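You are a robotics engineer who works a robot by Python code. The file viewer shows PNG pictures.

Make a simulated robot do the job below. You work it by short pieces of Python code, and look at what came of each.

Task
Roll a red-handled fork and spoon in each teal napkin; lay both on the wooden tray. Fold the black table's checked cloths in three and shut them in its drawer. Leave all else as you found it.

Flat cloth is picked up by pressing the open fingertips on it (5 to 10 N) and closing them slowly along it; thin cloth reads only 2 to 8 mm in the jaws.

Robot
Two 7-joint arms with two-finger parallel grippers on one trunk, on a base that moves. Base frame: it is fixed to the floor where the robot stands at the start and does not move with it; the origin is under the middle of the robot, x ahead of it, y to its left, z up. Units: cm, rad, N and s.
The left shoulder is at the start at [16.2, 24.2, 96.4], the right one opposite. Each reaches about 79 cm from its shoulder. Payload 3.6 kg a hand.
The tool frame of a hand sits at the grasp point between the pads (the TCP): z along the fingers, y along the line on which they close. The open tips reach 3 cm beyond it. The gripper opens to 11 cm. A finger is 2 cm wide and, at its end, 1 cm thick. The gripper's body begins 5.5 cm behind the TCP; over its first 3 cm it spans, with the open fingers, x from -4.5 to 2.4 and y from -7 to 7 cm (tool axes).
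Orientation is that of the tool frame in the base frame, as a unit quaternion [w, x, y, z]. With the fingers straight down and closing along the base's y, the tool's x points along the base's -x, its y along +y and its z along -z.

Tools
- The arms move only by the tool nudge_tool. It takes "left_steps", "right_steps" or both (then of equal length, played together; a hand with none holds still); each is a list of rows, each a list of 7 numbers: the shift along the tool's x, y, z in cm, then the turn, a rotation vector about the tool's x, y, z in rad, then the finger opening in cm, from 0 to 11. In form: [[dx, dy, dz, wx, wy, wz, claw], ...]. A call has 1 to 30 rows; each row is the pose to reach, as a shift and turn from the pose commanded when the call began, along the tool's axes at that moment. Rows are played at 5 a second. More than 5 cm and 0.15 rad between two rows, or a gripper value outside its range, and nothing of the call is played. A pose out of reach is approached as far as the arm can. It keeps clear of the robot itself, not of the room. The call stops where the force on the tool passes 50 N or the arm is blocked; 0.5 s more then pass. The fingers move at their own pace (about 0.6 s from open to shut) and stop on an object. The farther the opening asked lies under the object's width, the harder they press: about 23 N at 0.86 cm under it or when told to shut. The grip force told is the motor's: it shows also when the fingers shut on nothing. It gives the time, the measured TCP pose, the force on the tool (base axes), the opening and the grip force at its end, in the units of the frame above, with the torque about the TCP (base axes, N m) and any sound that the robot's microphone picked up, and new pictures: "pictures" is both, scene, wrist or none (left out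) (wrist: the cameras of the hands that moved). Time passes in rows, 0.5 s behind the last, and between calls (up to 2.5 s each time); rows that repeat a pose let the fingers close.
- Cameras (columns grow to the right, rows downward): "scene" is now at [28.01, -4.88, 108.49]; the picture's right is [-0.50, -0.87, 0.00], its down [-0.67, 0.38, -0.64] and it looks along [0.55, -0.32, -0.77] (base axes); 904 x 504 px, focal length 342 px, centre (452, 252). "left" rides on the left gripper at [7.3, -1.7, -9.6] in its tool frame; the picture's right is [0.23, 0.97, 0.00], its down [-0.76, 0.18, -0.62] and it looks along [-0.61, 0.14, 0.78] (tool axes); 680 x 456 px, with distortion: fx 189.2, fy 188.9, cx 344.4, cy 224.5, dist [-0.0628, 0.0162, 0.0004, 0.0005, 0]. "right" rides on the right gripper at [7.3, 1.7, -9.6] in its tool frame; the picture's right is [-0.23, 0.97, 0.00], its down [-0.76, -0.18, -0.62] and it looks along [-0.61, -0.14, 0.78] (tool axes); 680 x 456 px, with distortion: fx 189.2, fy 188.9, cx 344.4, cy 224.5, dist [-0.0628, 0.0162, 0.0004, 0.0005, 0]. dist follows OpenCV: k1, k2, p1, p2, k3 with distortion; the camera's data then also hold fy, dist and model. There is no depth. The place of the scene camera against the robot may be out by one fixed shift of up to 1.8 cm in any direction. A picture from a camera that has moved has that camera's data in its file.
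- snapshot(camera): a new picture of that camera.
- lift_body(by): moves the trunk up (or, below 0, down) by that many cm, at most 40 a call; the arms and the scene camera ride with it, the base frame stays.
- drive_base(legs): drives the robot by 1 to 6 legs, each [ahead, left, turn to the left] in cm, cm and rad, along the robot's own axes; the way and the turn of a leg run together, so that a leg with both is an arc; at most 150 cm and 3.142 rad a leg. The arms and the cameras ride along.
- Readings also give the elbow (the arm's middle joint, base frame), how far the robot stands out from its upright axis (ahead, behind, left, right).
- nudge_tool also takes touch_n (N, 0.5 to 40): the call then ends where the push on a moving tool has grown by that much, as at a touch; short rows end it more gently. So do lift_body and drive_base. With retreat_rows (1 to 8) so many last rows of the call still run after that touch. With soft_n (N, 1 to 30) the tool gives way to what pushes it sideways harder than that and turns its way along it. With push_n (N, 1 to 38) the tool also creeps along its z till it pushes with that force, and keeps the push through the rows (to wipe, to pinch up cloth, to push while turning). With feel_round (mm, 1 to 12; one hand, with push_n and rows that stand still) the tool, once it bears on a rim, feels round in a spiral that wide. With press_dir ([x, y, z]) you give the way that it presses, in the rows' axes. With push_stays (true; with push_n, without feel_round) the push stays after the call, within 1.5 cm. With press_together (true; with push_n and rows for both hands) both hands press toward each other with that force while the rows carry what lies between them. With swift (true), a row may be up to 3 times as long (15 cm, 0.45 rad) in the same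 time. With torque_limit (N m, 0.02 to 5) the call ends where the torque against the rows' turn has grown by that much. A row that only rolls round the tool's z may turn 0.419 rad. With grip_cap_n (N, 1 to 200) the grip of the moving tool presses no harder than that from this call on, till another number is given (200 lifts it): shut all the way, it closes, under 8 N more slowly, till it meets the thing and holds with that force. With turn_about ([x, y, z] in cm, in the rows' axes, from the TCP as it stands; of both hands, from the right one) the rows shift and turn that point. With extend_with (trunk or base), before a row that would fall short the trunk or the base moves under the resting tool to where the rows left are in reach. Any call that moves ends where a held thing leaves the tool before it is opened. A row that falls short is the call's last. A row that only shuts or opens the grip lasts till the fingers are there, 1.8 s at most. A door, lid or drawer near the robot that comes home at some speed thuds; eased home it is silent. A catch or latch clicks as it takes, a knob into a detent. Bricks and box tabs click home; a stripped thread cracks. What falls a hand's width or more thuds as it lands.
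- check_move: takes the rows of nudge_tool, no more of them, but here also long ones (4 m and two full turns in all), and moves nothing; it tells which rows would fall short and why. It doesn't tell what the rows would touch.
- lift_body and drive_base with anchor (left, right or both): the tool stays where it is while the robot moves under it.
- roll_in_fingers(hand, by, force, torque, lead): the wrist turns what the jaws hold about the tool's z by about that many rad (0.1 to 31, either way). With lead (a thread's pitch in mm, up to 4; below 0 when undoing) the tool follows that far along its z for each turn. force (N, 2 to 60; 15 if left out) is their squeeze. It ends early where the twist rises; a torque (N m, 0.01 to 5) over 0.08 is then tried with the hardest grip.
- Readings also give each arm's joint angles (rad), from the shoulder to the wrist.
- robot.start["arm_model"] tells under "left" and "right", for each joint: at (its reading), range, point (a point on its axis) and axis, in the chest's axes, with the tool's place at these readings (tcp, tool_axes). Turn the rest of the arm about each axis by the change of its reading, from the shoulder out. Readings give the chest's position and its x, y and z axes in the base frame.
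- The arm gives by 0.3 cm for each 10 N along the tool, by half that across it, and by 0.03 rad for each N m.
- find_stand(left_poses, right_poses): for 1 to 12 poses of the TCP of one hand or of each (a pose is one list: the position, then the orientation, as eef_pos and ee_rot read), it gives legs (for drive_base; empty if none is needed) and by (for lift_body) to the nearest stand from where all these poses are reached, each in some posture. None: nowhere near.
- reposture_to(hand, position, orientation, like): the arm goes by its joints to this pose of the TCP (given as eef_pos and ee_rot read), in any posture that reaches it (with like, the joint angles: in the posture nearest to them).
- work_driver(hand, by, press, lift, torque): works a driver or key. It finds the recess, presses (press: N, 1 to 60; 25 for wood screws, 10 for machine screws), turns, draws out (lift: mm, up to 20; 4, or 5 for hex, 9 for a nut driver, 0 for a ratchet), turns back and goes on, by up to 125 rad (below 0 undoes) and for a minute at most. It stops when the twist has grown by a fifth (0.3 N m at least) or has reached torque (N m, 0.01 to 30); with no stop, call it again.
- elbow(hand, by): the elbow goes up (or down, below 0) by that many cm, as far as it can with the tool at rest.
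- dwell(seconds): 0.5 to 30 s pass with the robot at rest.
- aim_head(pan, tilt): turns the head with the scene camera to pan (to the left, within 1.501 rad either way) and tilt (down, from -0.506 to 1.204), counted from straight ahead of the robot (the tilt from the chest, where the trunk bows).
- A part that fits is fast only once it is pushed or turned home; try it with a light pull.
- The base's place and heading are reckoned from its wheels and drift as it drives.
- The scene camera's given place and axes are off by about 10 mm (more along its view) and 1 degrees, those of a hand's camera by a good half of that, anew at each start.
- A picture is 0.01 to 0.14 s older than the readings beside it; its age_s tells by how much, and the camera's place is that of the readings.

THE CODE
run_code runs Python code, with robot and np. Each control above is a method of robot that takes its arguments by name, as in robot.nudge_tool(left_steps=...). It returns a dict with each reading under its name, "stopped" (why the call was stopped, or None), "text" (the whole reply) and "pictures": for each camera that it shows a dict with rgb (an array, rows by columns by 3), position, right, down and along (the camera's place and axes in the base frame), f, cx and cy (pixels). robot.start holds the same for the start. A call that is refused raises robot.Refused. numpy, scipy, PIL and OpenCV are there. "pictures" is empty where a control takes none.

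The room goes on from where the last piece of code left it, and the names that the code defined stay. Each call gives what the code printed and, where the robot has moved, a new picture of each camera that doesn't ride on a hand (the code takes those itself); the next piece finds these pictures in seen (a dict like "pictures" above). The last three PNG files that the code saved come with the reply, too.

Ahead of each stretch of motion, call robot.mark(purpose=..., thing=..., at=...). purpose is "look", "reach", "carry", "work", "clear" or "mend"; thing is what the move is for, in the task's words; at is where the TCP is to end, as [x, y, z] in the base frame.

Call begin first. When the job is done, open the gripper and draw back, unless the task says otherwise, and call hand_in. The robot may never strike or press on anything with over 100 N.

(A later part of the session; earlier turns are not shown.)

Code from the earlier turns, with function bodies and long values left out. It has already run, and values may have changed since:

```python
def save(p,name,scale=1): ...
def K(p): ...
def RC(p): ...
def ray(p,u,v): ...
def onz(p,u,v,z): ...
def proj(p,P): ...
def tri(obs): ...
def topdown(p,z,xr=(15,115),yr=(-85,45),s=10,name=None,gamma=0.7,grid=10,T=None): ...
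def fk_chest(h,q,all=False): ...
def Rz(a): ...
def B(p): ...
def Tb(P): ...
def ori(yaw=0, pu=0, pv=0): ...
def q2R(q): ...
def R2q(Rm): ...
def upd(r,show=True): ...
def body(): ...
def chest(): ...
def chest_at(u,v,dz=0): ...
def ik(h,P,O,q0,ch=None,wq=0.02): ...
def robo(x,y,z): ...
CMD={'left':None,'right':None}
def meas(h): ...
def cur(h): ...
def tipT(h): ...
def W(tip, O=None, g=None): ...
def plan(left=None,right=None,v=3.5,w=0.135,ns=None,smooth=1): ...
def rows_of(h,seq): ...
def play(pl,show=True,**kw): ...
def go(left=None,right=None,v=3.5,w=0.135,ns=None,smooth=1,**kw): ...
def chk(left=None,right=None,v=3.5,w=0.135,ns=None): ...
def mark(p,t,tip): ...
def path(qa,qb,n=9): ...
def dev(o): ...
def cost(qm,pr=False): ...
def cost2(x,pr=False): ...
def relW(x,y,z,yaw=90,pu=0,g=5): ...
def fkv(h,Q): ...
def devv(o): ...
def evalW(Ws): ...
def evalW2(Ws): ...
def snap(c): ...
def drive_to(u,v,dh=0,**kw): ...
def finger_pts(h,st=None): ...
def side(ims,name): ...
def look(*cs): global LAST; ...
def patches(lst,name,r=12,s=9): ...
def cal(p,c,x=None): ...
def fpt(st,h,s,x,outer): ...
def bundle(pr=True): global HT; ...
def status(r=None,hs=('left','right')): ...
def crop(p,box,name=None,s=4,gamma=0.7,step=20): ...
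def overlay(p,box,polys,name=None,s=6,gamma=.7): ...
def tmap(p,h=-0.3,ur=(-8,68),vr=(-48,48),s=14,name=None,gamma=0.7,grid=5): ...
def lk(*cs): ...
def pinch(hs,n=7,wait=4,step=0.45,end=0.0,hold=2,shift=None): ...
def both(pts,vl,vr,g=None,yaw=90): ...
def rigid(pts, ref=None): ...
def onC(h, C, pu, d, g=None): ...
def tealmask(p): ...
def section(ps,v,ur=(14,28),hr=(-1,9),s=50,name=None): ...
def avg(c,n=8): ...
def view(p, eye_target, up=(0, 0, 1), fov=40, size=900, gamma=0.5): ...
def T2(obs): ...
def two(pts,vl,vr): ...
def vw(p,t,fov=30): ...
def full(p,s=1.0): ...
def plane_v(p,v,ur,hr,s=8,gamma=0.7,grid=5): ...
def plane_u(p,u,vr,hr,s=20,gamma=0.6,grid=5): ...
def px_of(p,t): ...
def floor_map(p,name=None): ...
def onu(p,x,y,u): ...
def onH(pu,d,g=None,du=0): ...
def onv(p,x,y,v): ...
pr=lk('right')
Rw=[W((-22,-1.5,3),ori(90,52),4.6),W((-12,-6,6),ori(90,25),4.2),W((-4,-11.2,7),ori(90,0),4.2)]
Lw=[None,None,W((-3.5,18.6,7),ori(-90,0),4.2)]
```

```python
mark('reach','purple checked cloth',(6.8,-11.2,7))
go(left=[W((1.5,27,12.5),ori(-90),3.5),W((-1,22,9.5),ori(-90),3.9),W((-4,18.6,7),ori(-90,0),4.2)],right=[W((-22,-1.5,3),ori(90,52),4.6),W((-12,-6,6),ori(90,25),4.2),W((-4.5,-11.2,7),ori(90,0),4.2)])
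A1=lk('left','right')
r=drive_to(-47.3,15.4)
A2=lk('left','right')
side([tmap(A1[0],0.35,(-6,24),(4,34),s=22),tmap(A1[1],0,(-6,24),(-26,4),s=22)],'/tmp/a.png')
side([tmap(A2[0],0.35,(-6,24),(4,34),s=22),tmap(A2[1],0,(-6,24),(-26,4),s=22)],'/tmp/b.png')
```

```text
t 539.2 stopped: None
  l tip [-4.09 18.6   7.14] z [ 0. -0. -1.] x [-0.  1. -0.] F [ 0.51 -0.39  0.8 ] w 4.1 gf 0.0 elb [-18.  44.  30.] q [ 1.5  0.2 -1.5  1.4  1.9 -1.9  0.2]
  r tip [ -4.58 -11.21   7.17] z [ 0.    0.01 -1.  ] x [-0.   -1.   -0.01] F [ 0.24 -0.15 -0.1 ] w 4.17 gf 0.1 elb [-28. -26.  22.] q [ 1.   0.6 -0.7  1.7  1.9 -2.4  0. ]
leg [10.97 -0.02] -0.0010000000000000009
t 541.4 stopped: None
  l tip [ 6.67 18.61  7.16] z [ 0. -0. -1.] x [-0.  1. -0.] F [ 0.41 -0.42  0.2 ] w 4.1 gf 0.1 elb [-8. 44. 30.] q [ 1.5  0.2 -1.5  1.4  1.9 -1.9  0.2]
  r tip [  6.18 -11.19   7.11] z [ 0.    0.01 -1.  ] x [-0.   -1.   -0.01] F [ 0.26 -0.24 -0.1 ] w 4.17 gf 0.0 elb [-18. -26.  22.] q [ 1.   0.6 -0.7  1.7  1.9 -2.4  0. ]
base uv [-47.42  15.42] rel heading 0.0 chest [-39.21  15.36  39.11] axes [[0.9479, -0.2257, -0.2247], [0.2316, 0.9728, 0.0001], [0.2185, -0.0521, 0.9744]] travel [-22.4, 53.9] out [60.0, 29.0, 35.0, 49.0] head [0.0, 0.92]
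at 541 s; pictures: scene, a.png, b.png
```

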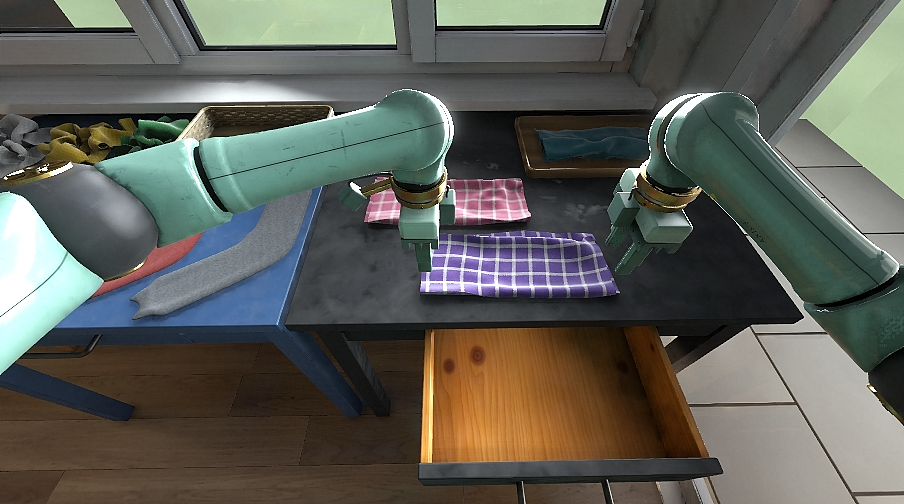

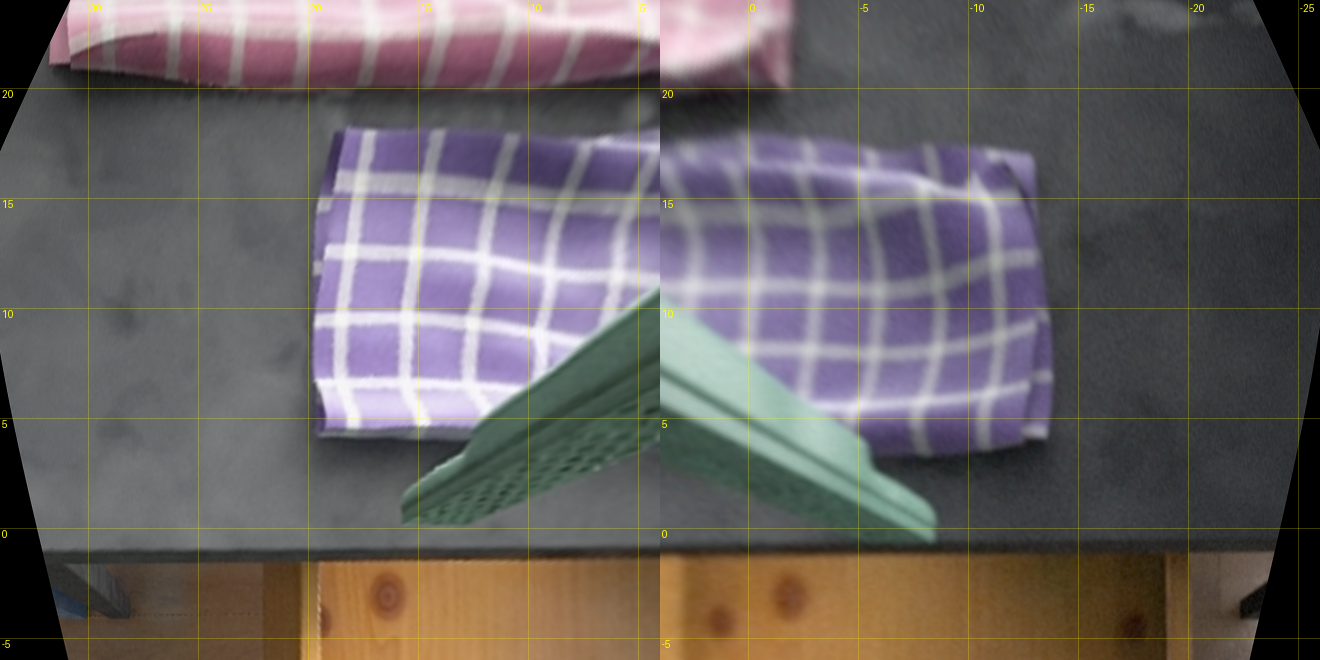

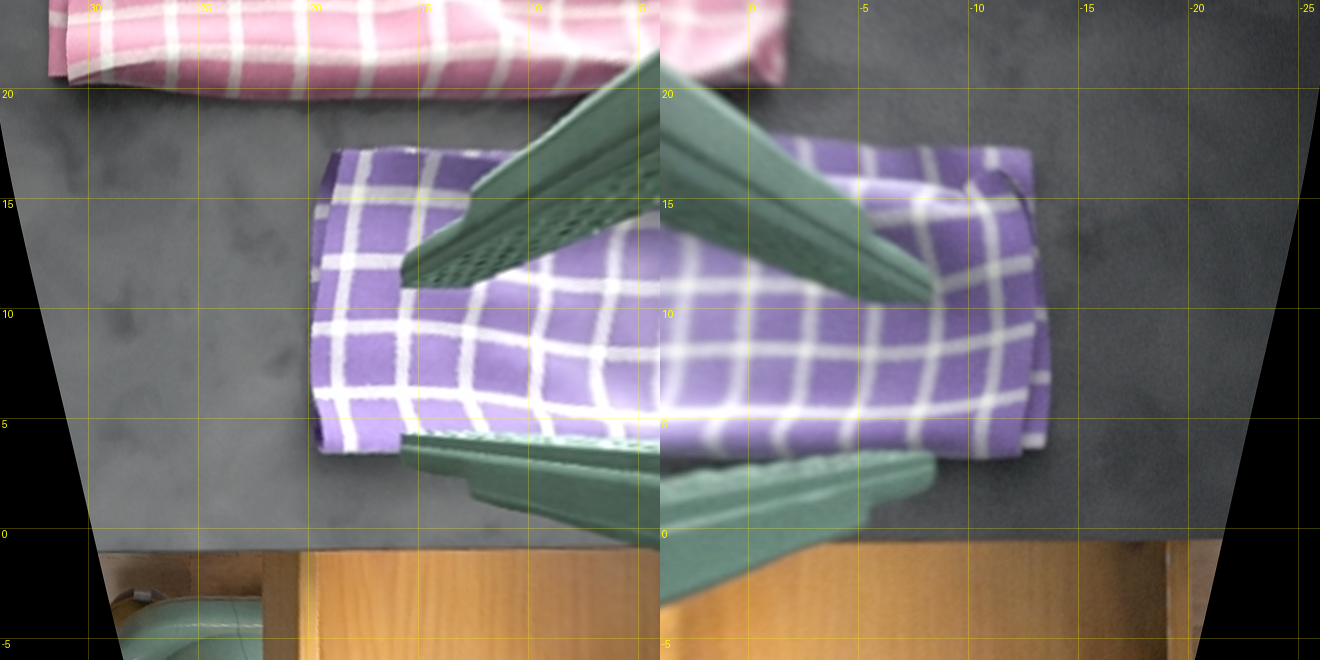

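```python
mark('reach','purple checked cloth',(6.7,-11.0,0))
go(left=[W((7.1,18.2,3),ori(-90),4.2),W((7.1,18.2,1.0),ori(-90),4.2)],right=[W((6.7,-11.0,2.5),ori(90),4.2),W((6.7,-11.0,0.5),ori(90),4.2)],v=[2.5,1.1])
r=pinch(['left','right'],wait=3,step=0.42,n=9)
L,R=lk('left','right')
side([crop(L,(240,110,460,290),s=3),crop(R,(220,110,440,290),s=3)],'/tmp/a.png')
```

```text
t 542.6 stopped: None
  l tip [ 7.06 18.19  1.  ] z [ 0. -0. -1.] x [-0.  1. -0.] F [ 0.22 -0.05  0.4 ] w 4.1 gf 0.1 elb [-9. 42. 27.] q [ 1.4  0.2 -1.5  1.3  1.7 -1.8  0.1]
  r tip [  6.63 -11.     0.46] z [ 0. -0. -1.] x [-0. -1.  0.] F [ 0.14 -0.17 -0.1 ] w 4.17 gf 0.0 elb [-19. -24.  18.] q [ 0.9  0.6 -0.6  1.6  1.6 -2.3 -0.2]
t 552.6 stopped: None
  l tip [ 6.94 18.14  0.43] z [-0. -0. -1.] x [-0.  1. -0.] F [ 0.38 -1.14  9.6 ] w 0.47 gf 6.3 elb [-9. 42. 26.] q [ 1.4  0.2 -1.5  1.3  1.7 -1.8  0.1]
  r tip [  6.55 -10.96   0.  ] z [ 0.  0. -1.] x [-0. -1. -0.] F [-1.91  1.08  9.3 ] w 0.2 gf 22.1 elb [-19. -24.  18.] q [ 0.9  0.6 -0.6  1.5  1.6 -2.2 -0.2]
  extra {'left_mean force': [-0.42, -0.77, 8.55], 'right_mean force': [-1.32, 0.9, 8.67]}
at 553 s; pictures: scene, a.png
```

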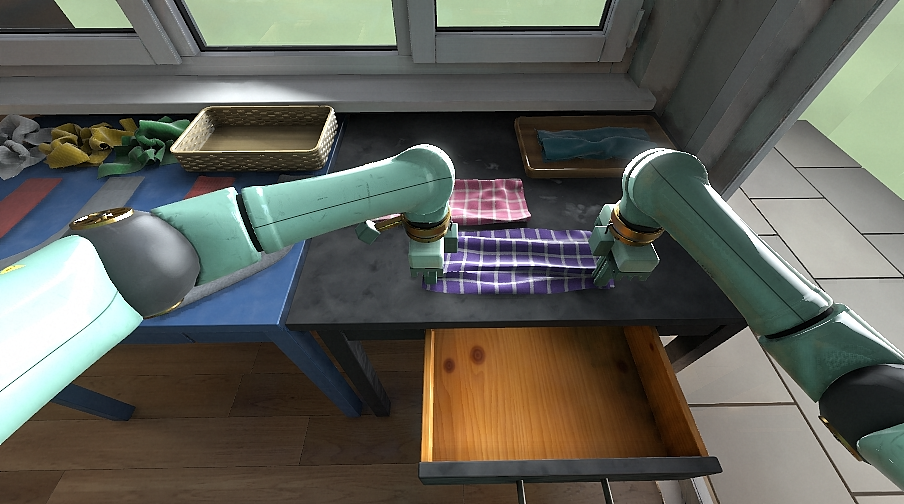

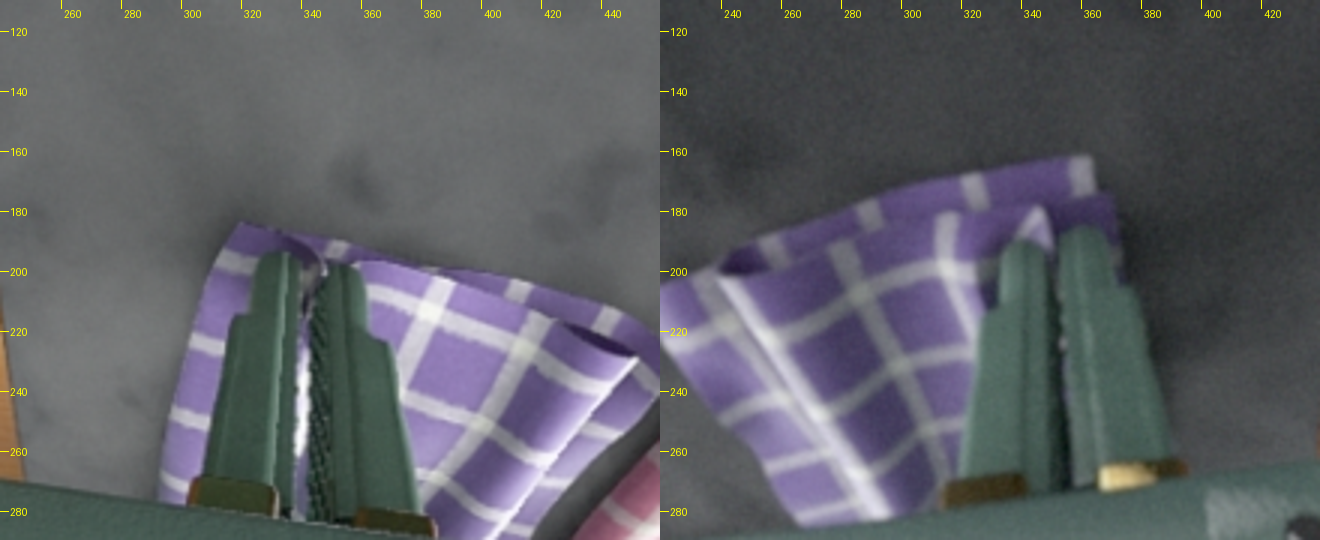

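```python
mark('carry','purple checked cloth',(-4,-14.8,-1))
CMD['left']=CMD['right']=None
go(left=[W((6.95,18.15,1.25),ori(-90),0),W((7.6,18.15,6.3),ori(-90),0)],right=[W((6.55,-10.95,0.85),ori(90),0),W((7.3,-10.95,5.9),ori(90),0)],ns=[3,3])
L,R=avg('left',3),avg('right',3)
side([crop(L,(220,90,500,310),s=3),crop(R,(190,90,470,310),s=3)],'/tmp/a.png')
S=avg('scene',3); crop(S,(380,170,680,330),'/tmp/b.png',s=5)
```

```text
t 554.3 stopped: None
  l tip [ 7.71 18.19  5.97] z [ 0.01 -0.   -1.  ] x [ 0.  1. -0.] F [ 0.16 -1.09 -0.6 ] w 0.2 gf 23.2 elb [-8. 43. 29.] q [ 1.5  0.2 -1.4  1.3  1.9 -1.9  0.1]
  r tip [  7.36 -10.92   5.52] z [-0. -0. -1.] x [ 0. -1.  0.] F [ 0.03  0.73 -0.3 ] w 0.2 gf 22.4 elb [-17. -25.  21.] q [ 1.   0.6 -0.7  1.6  1.8 -2.4 -0.1]
at 554 s; pictures: scene, a.png, b.png
```

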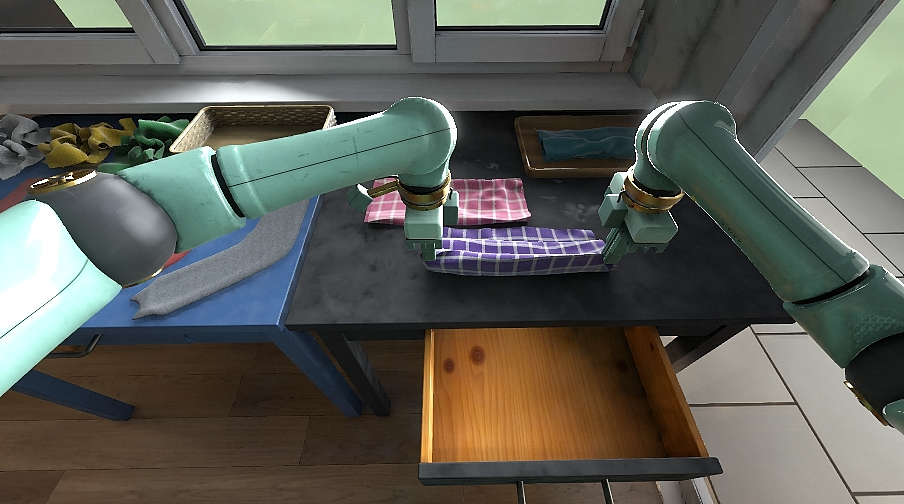

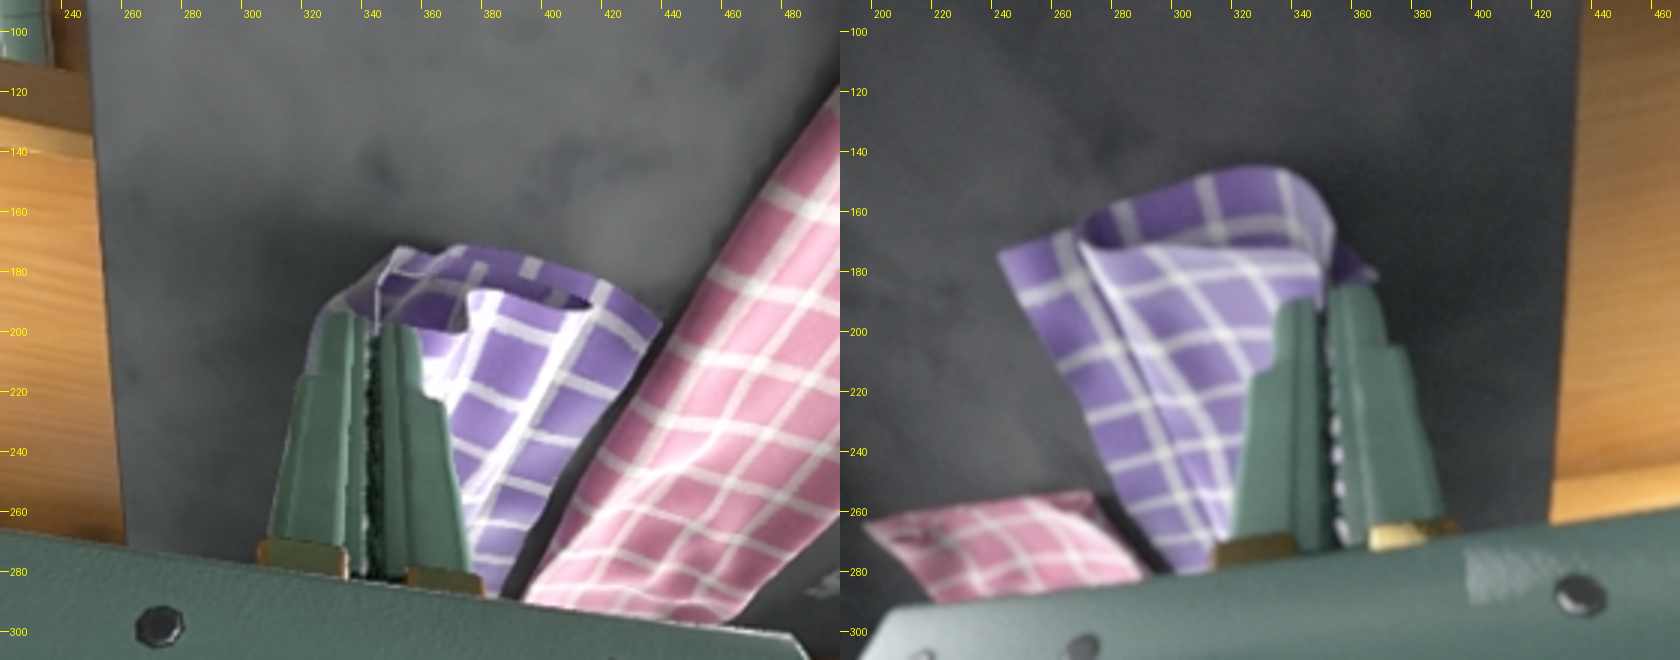

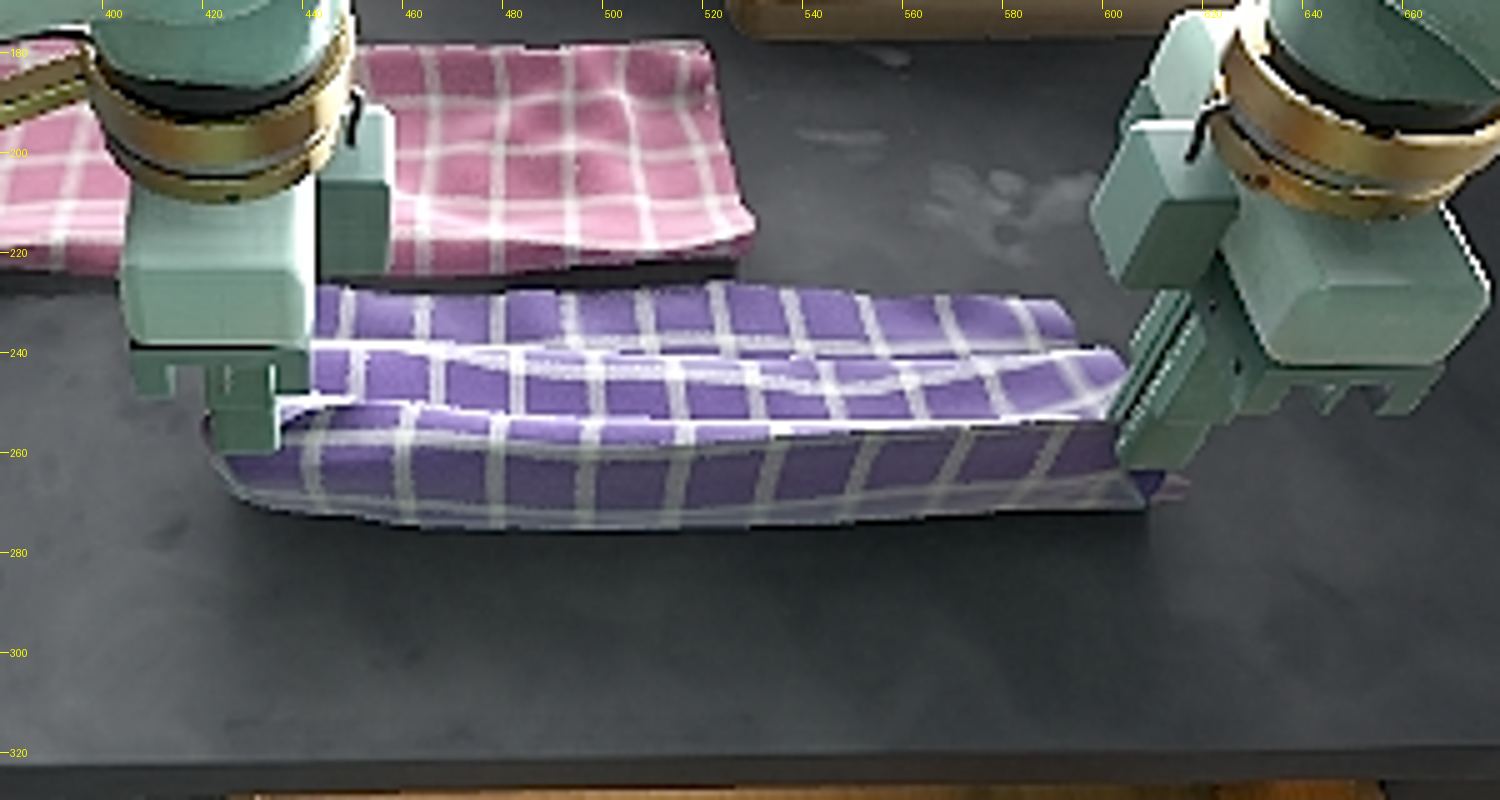

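```python
go(left=[W((7.0,17.6,11),ori(-90),0),W((4.5,16.6,14.5),ori(-90),0)],right=[W((6.6,-11.5,10.6),ori(90),0),W((4.1,-12.5,14.1),ori(90),0)],v=1.8)
L,R=avg('left',3),avg('right',3)
side([crop(L,(220,90,500,310),s=3),crop(R,(190,90,470,310),s=3)],'/tmp/a.png')
S=avg('scene',3); crop(S,(380,150,680,330),'/tmp/b.png',s=5)
```

```text
t 556.0 stopped: None
  l tip [ 4.56 16.64 14.08] z [ 0.01  0.   -1.  ] x [0.01 1.   0.  ] F [ 0.7  -0.76 -0.2 ] w 0.2 gf 22.9 elb [-7. 43. 35.] q [ 1.7  0.2 -1.5  1.5  2.1 -2.   0.4]
  r tip [  4.12 -12.44  13.68] z [ 0. -0. -1.] x [ 0. -1.  0.] F [ 0.2   0.46 -0.3 ] w 0.2 gf 23.5 elb [-17. -30.  27.] q [ 1.2  0.8 -0.8  1.8  2.2 -2.5  0.2]
at 557 s; pictures: scene, a.png, b.png
```

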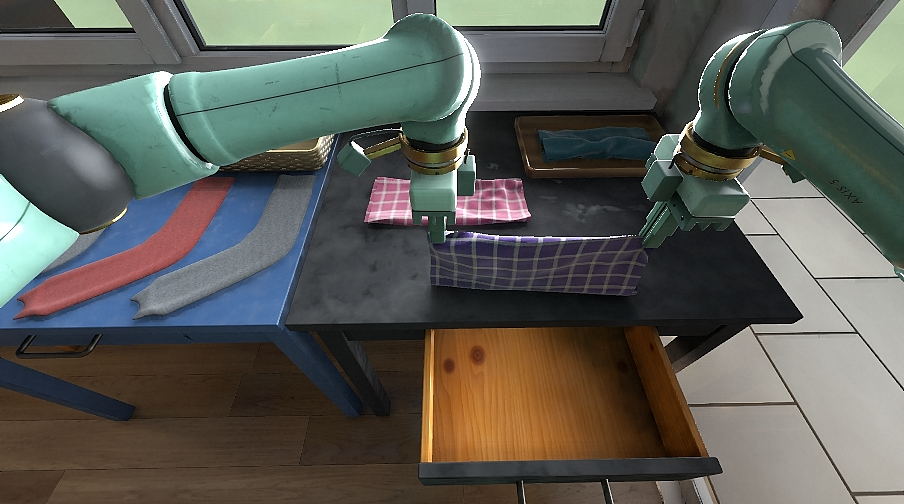

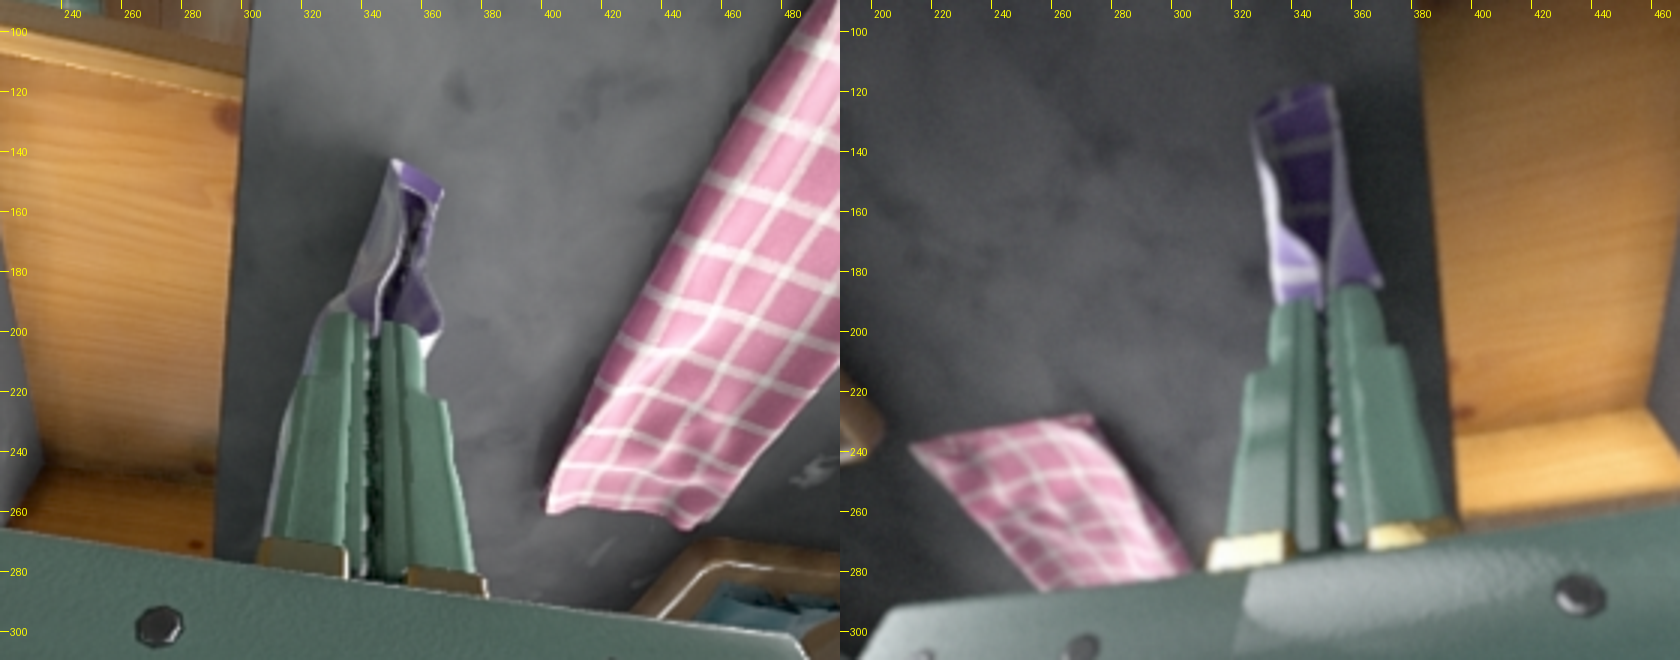

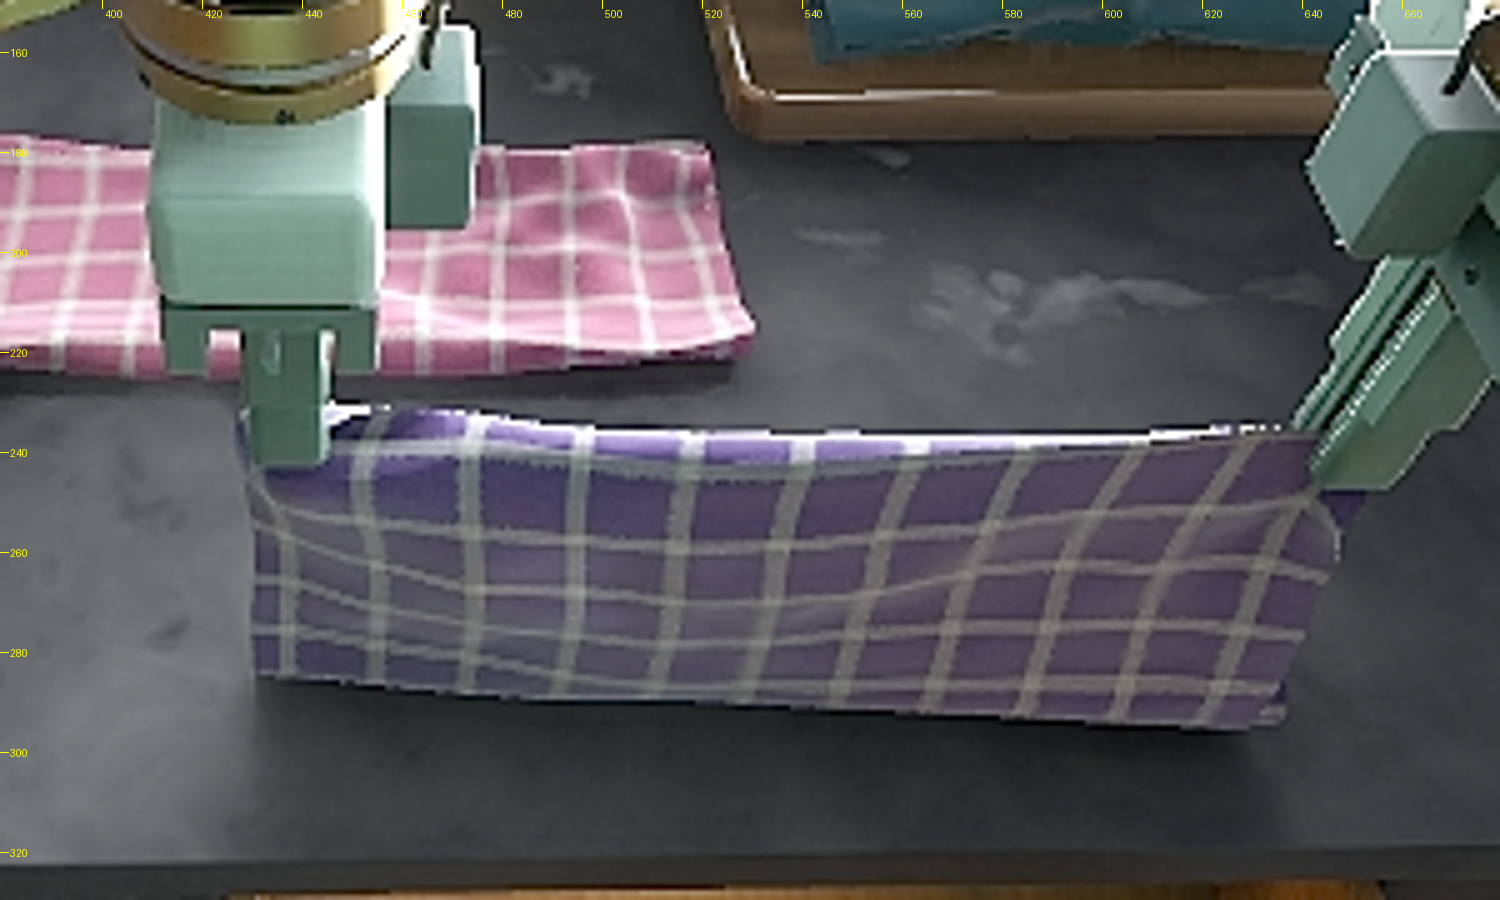

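```python
side([tmap(L,-2.9,(-26,2),(4,26),s=25,grid=2),tmap(R,-3.3,(-26,2),(-26,-4),s=25,grid=2)],'/tmp/a.png')
tmap(S,-3.2,(-28,2),(-26,26),s=22,name='/tmp/b.png',grid=2)
def lay(vc,half,hf,u0=-2.9,u1=-14.8):
    o={}
    for h,sg,dh in(('left',1,0.35),('right',-1,-0.1)):
        O=ori(-90*sg); v=vc+sg*half
        o[h]=[W((0,v+0.4,14+dh),O,0),W((u0,v,12+dh),O,0),W((u0,v,hf+15.3+dh),O,0),W((u0-1.4,v,hf+12.8+dh),O,0),W((u1,v,hf+1.8+dh),O,0)]
    return o
o=lay(-0.2,14.55,-11); chk(**o)
```

```text
13 rows: every row is in reach
at 557 s; pictures: scene, a.png, b.png
```

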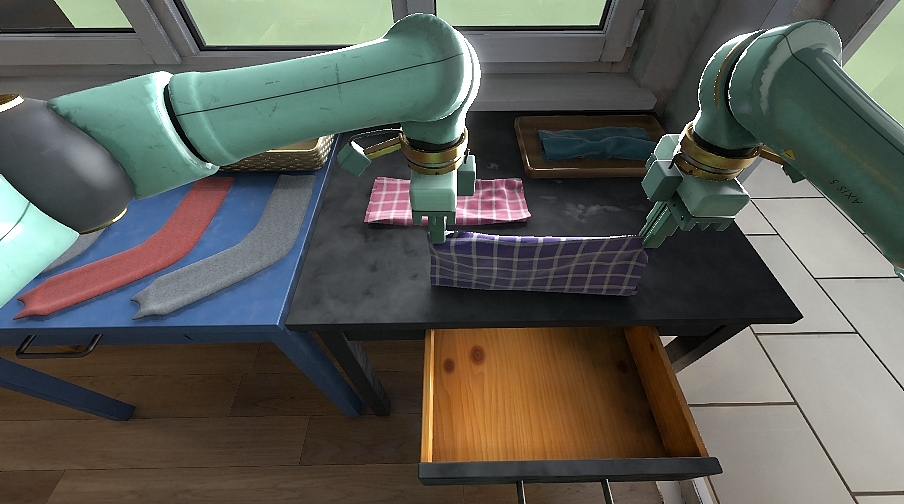

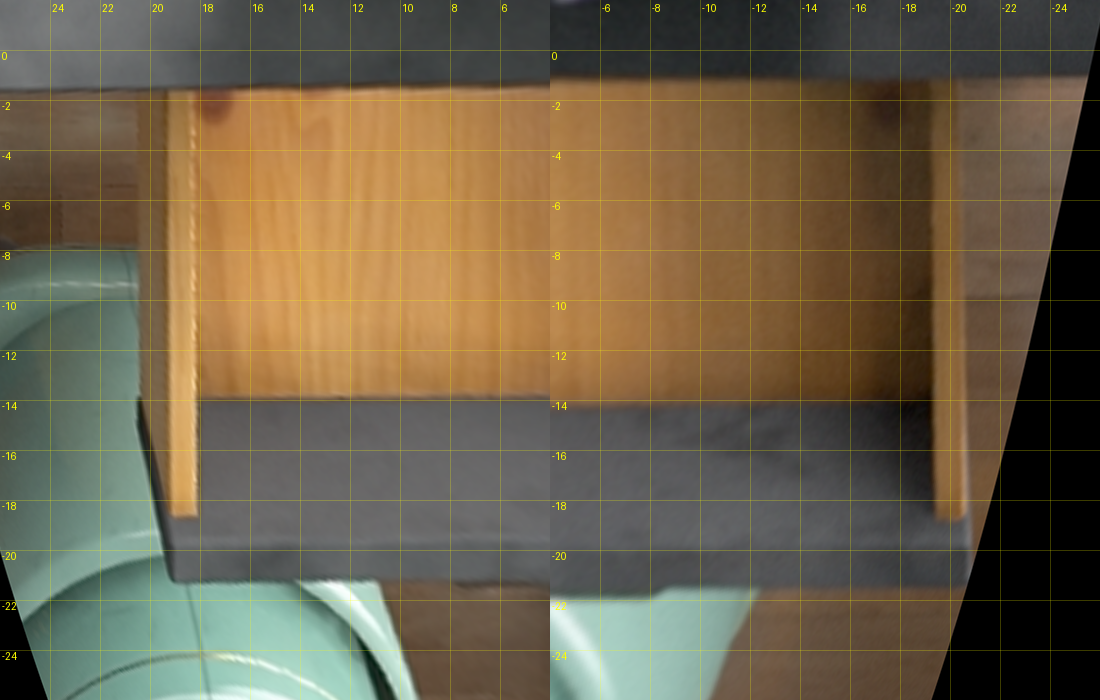

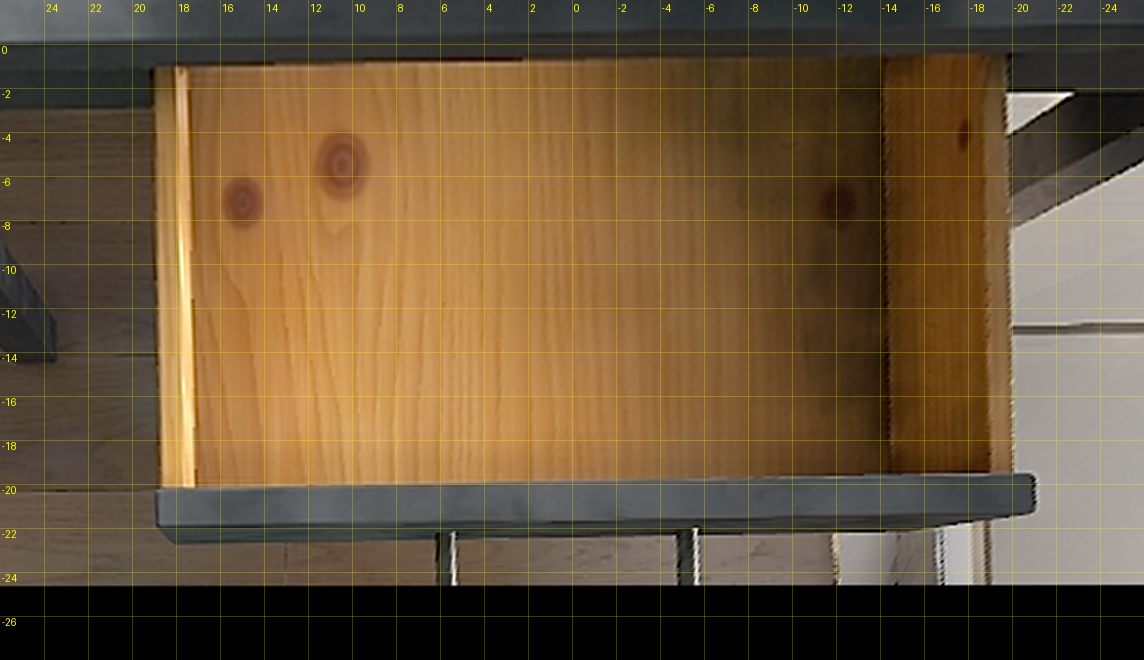

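```python
o=lay(-0.05,14.55,-11,u0=-3.2,u1=-14.6)
mark('carry','purple checked cloth',(-14.6,-14.6,-9.3))
go(**o,v=[2.2,2.0,2.2,1.5,1.5])
L,R=avg('left',3),avg('right',3)
side([crop(L,(220,90,540,310),s=2.6),crop(R,(150,90,470,310),s=2.6)],'/tmp/a.png')
S=avg('scene',3); crop(S,(400,290,740,504),'/tmp/b.png',s=4)
```

```text
t 561.2 stopped: None
  l tip [-14.48  14.65  -9.27] z [ 0.  0. -1.] x [0. 1. 0.] F [ 0.13 -1.82  0.1 ] w 0.2 gf 22.6 elb [-13.  43.  19.] q [ 1.1  0.2 -1.8  1.8  1.4 -1.7  0.6]
  r tip [-14.55 -14.71  -9.66] z [ 0. -0. -1.] x [ 0. -1.  0.] F [ 0.28  1.82 -0.2 ] w 0.2 gf 23.2 elb [-37. -32.  18.] q [ 0.1  0.9 -0.5  2.1  1.2 -1.8 -0.3]
at 561 s; pictures: scene, a.png, b.png
```

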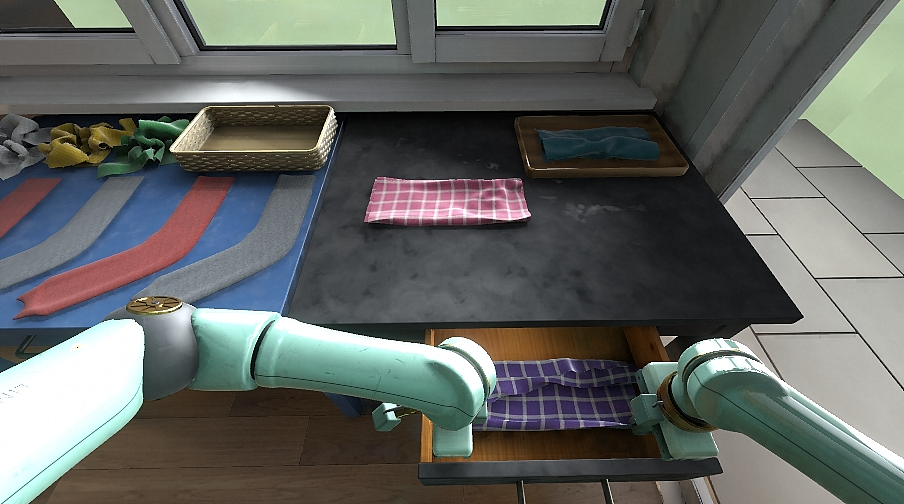

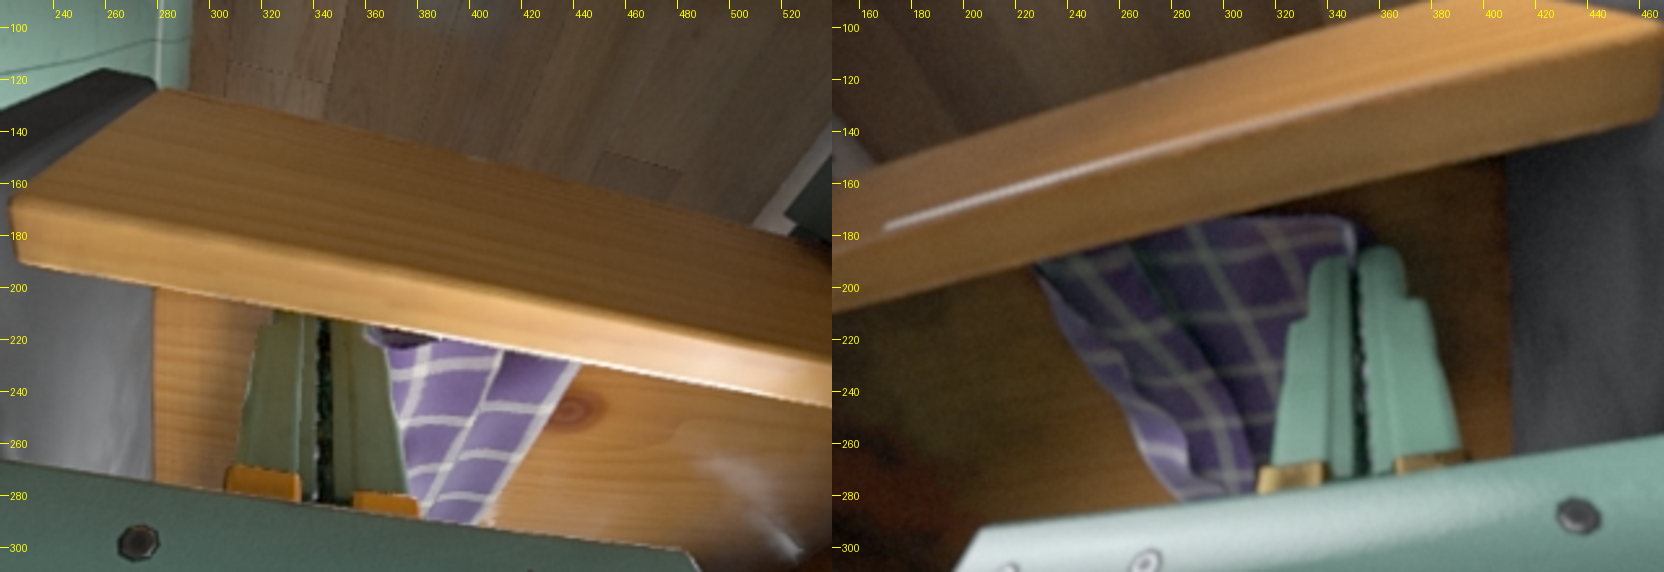

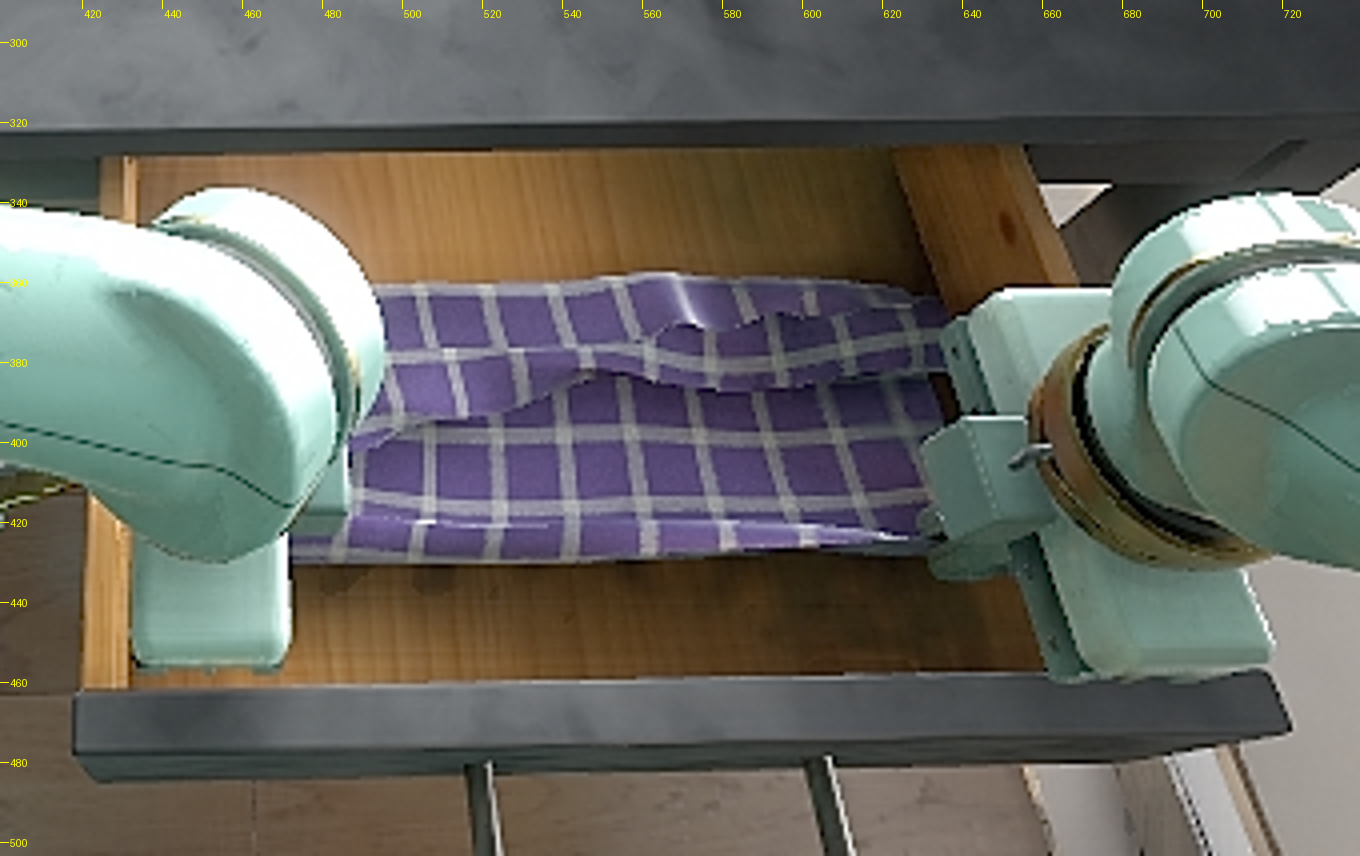

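```python
S=avg('scene',8); tmap(S,-10.5,(-22,4),(-22,22),s=32,name='/tmp/a.png',grid=2)
L,R=avg('left',6),avg('right',8)
side([view(L,(-8,9,-10.5),up=(0,0,1),fov=65,size=800,gamma=.6),view(R,(-8,-10,-10.5),up=(0,0,1),fov=65,size=800,gamma=.45)],'/tmp/b.png')
```

```text
at 561 s; pictures: a.png, b.png
```

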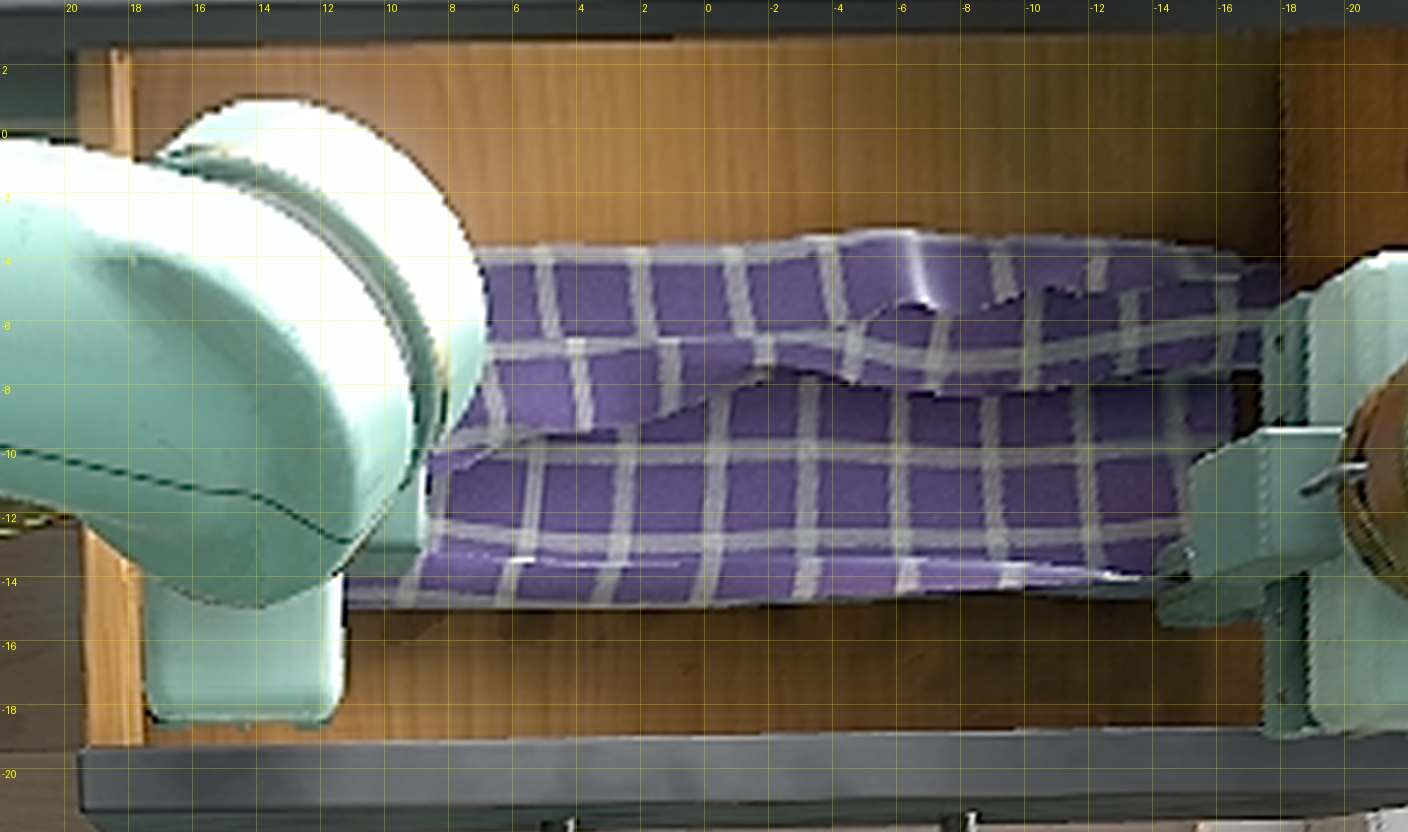

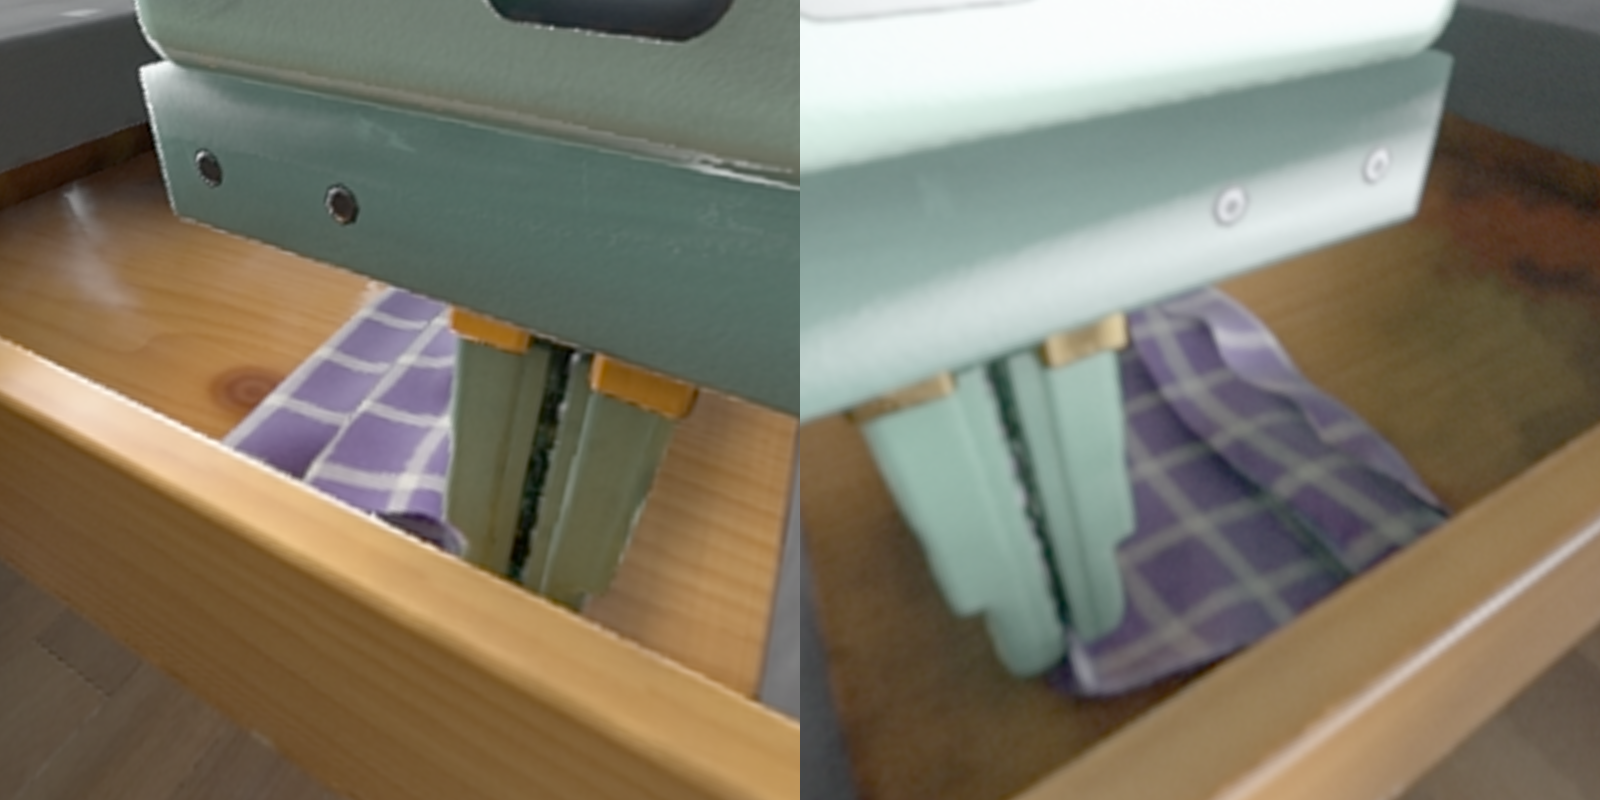

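```python
R=avg('right',16); L=avg('left',10); S=avg('scene',12)
a=tmap(R,-10.5,(-18,0),(-20,2),s=40,grid=2,gamma=0.45); b=tmap(S,-10.5,(-18,0),(-20,2),s=40,grid=2,gamma=0.6)
side([a,b],'/tmp/a.png')
a=tmap(L,-10.2,(-18,0),(-2,20),s=40,grid=2,gamma=0.7); b=tmap(S,-10.5,(-18,0),(-2,20),s=40,grid=2,gamma=0.6)
side([a,b],'/tmp/b.png')
print(Tb(R['position']),Tb(L['position']),Tb(S['position']))
crop(R,(210,160,370,300),'/tmp/c.png',s=8,gamma=0.42)
```

```text
[-15.46 -22.01   2.4 ] [-16.12  22.36   2.92] [-26.17  14.47  49.77]
at 561 s; pictures: a.png, b.png, c.png
```

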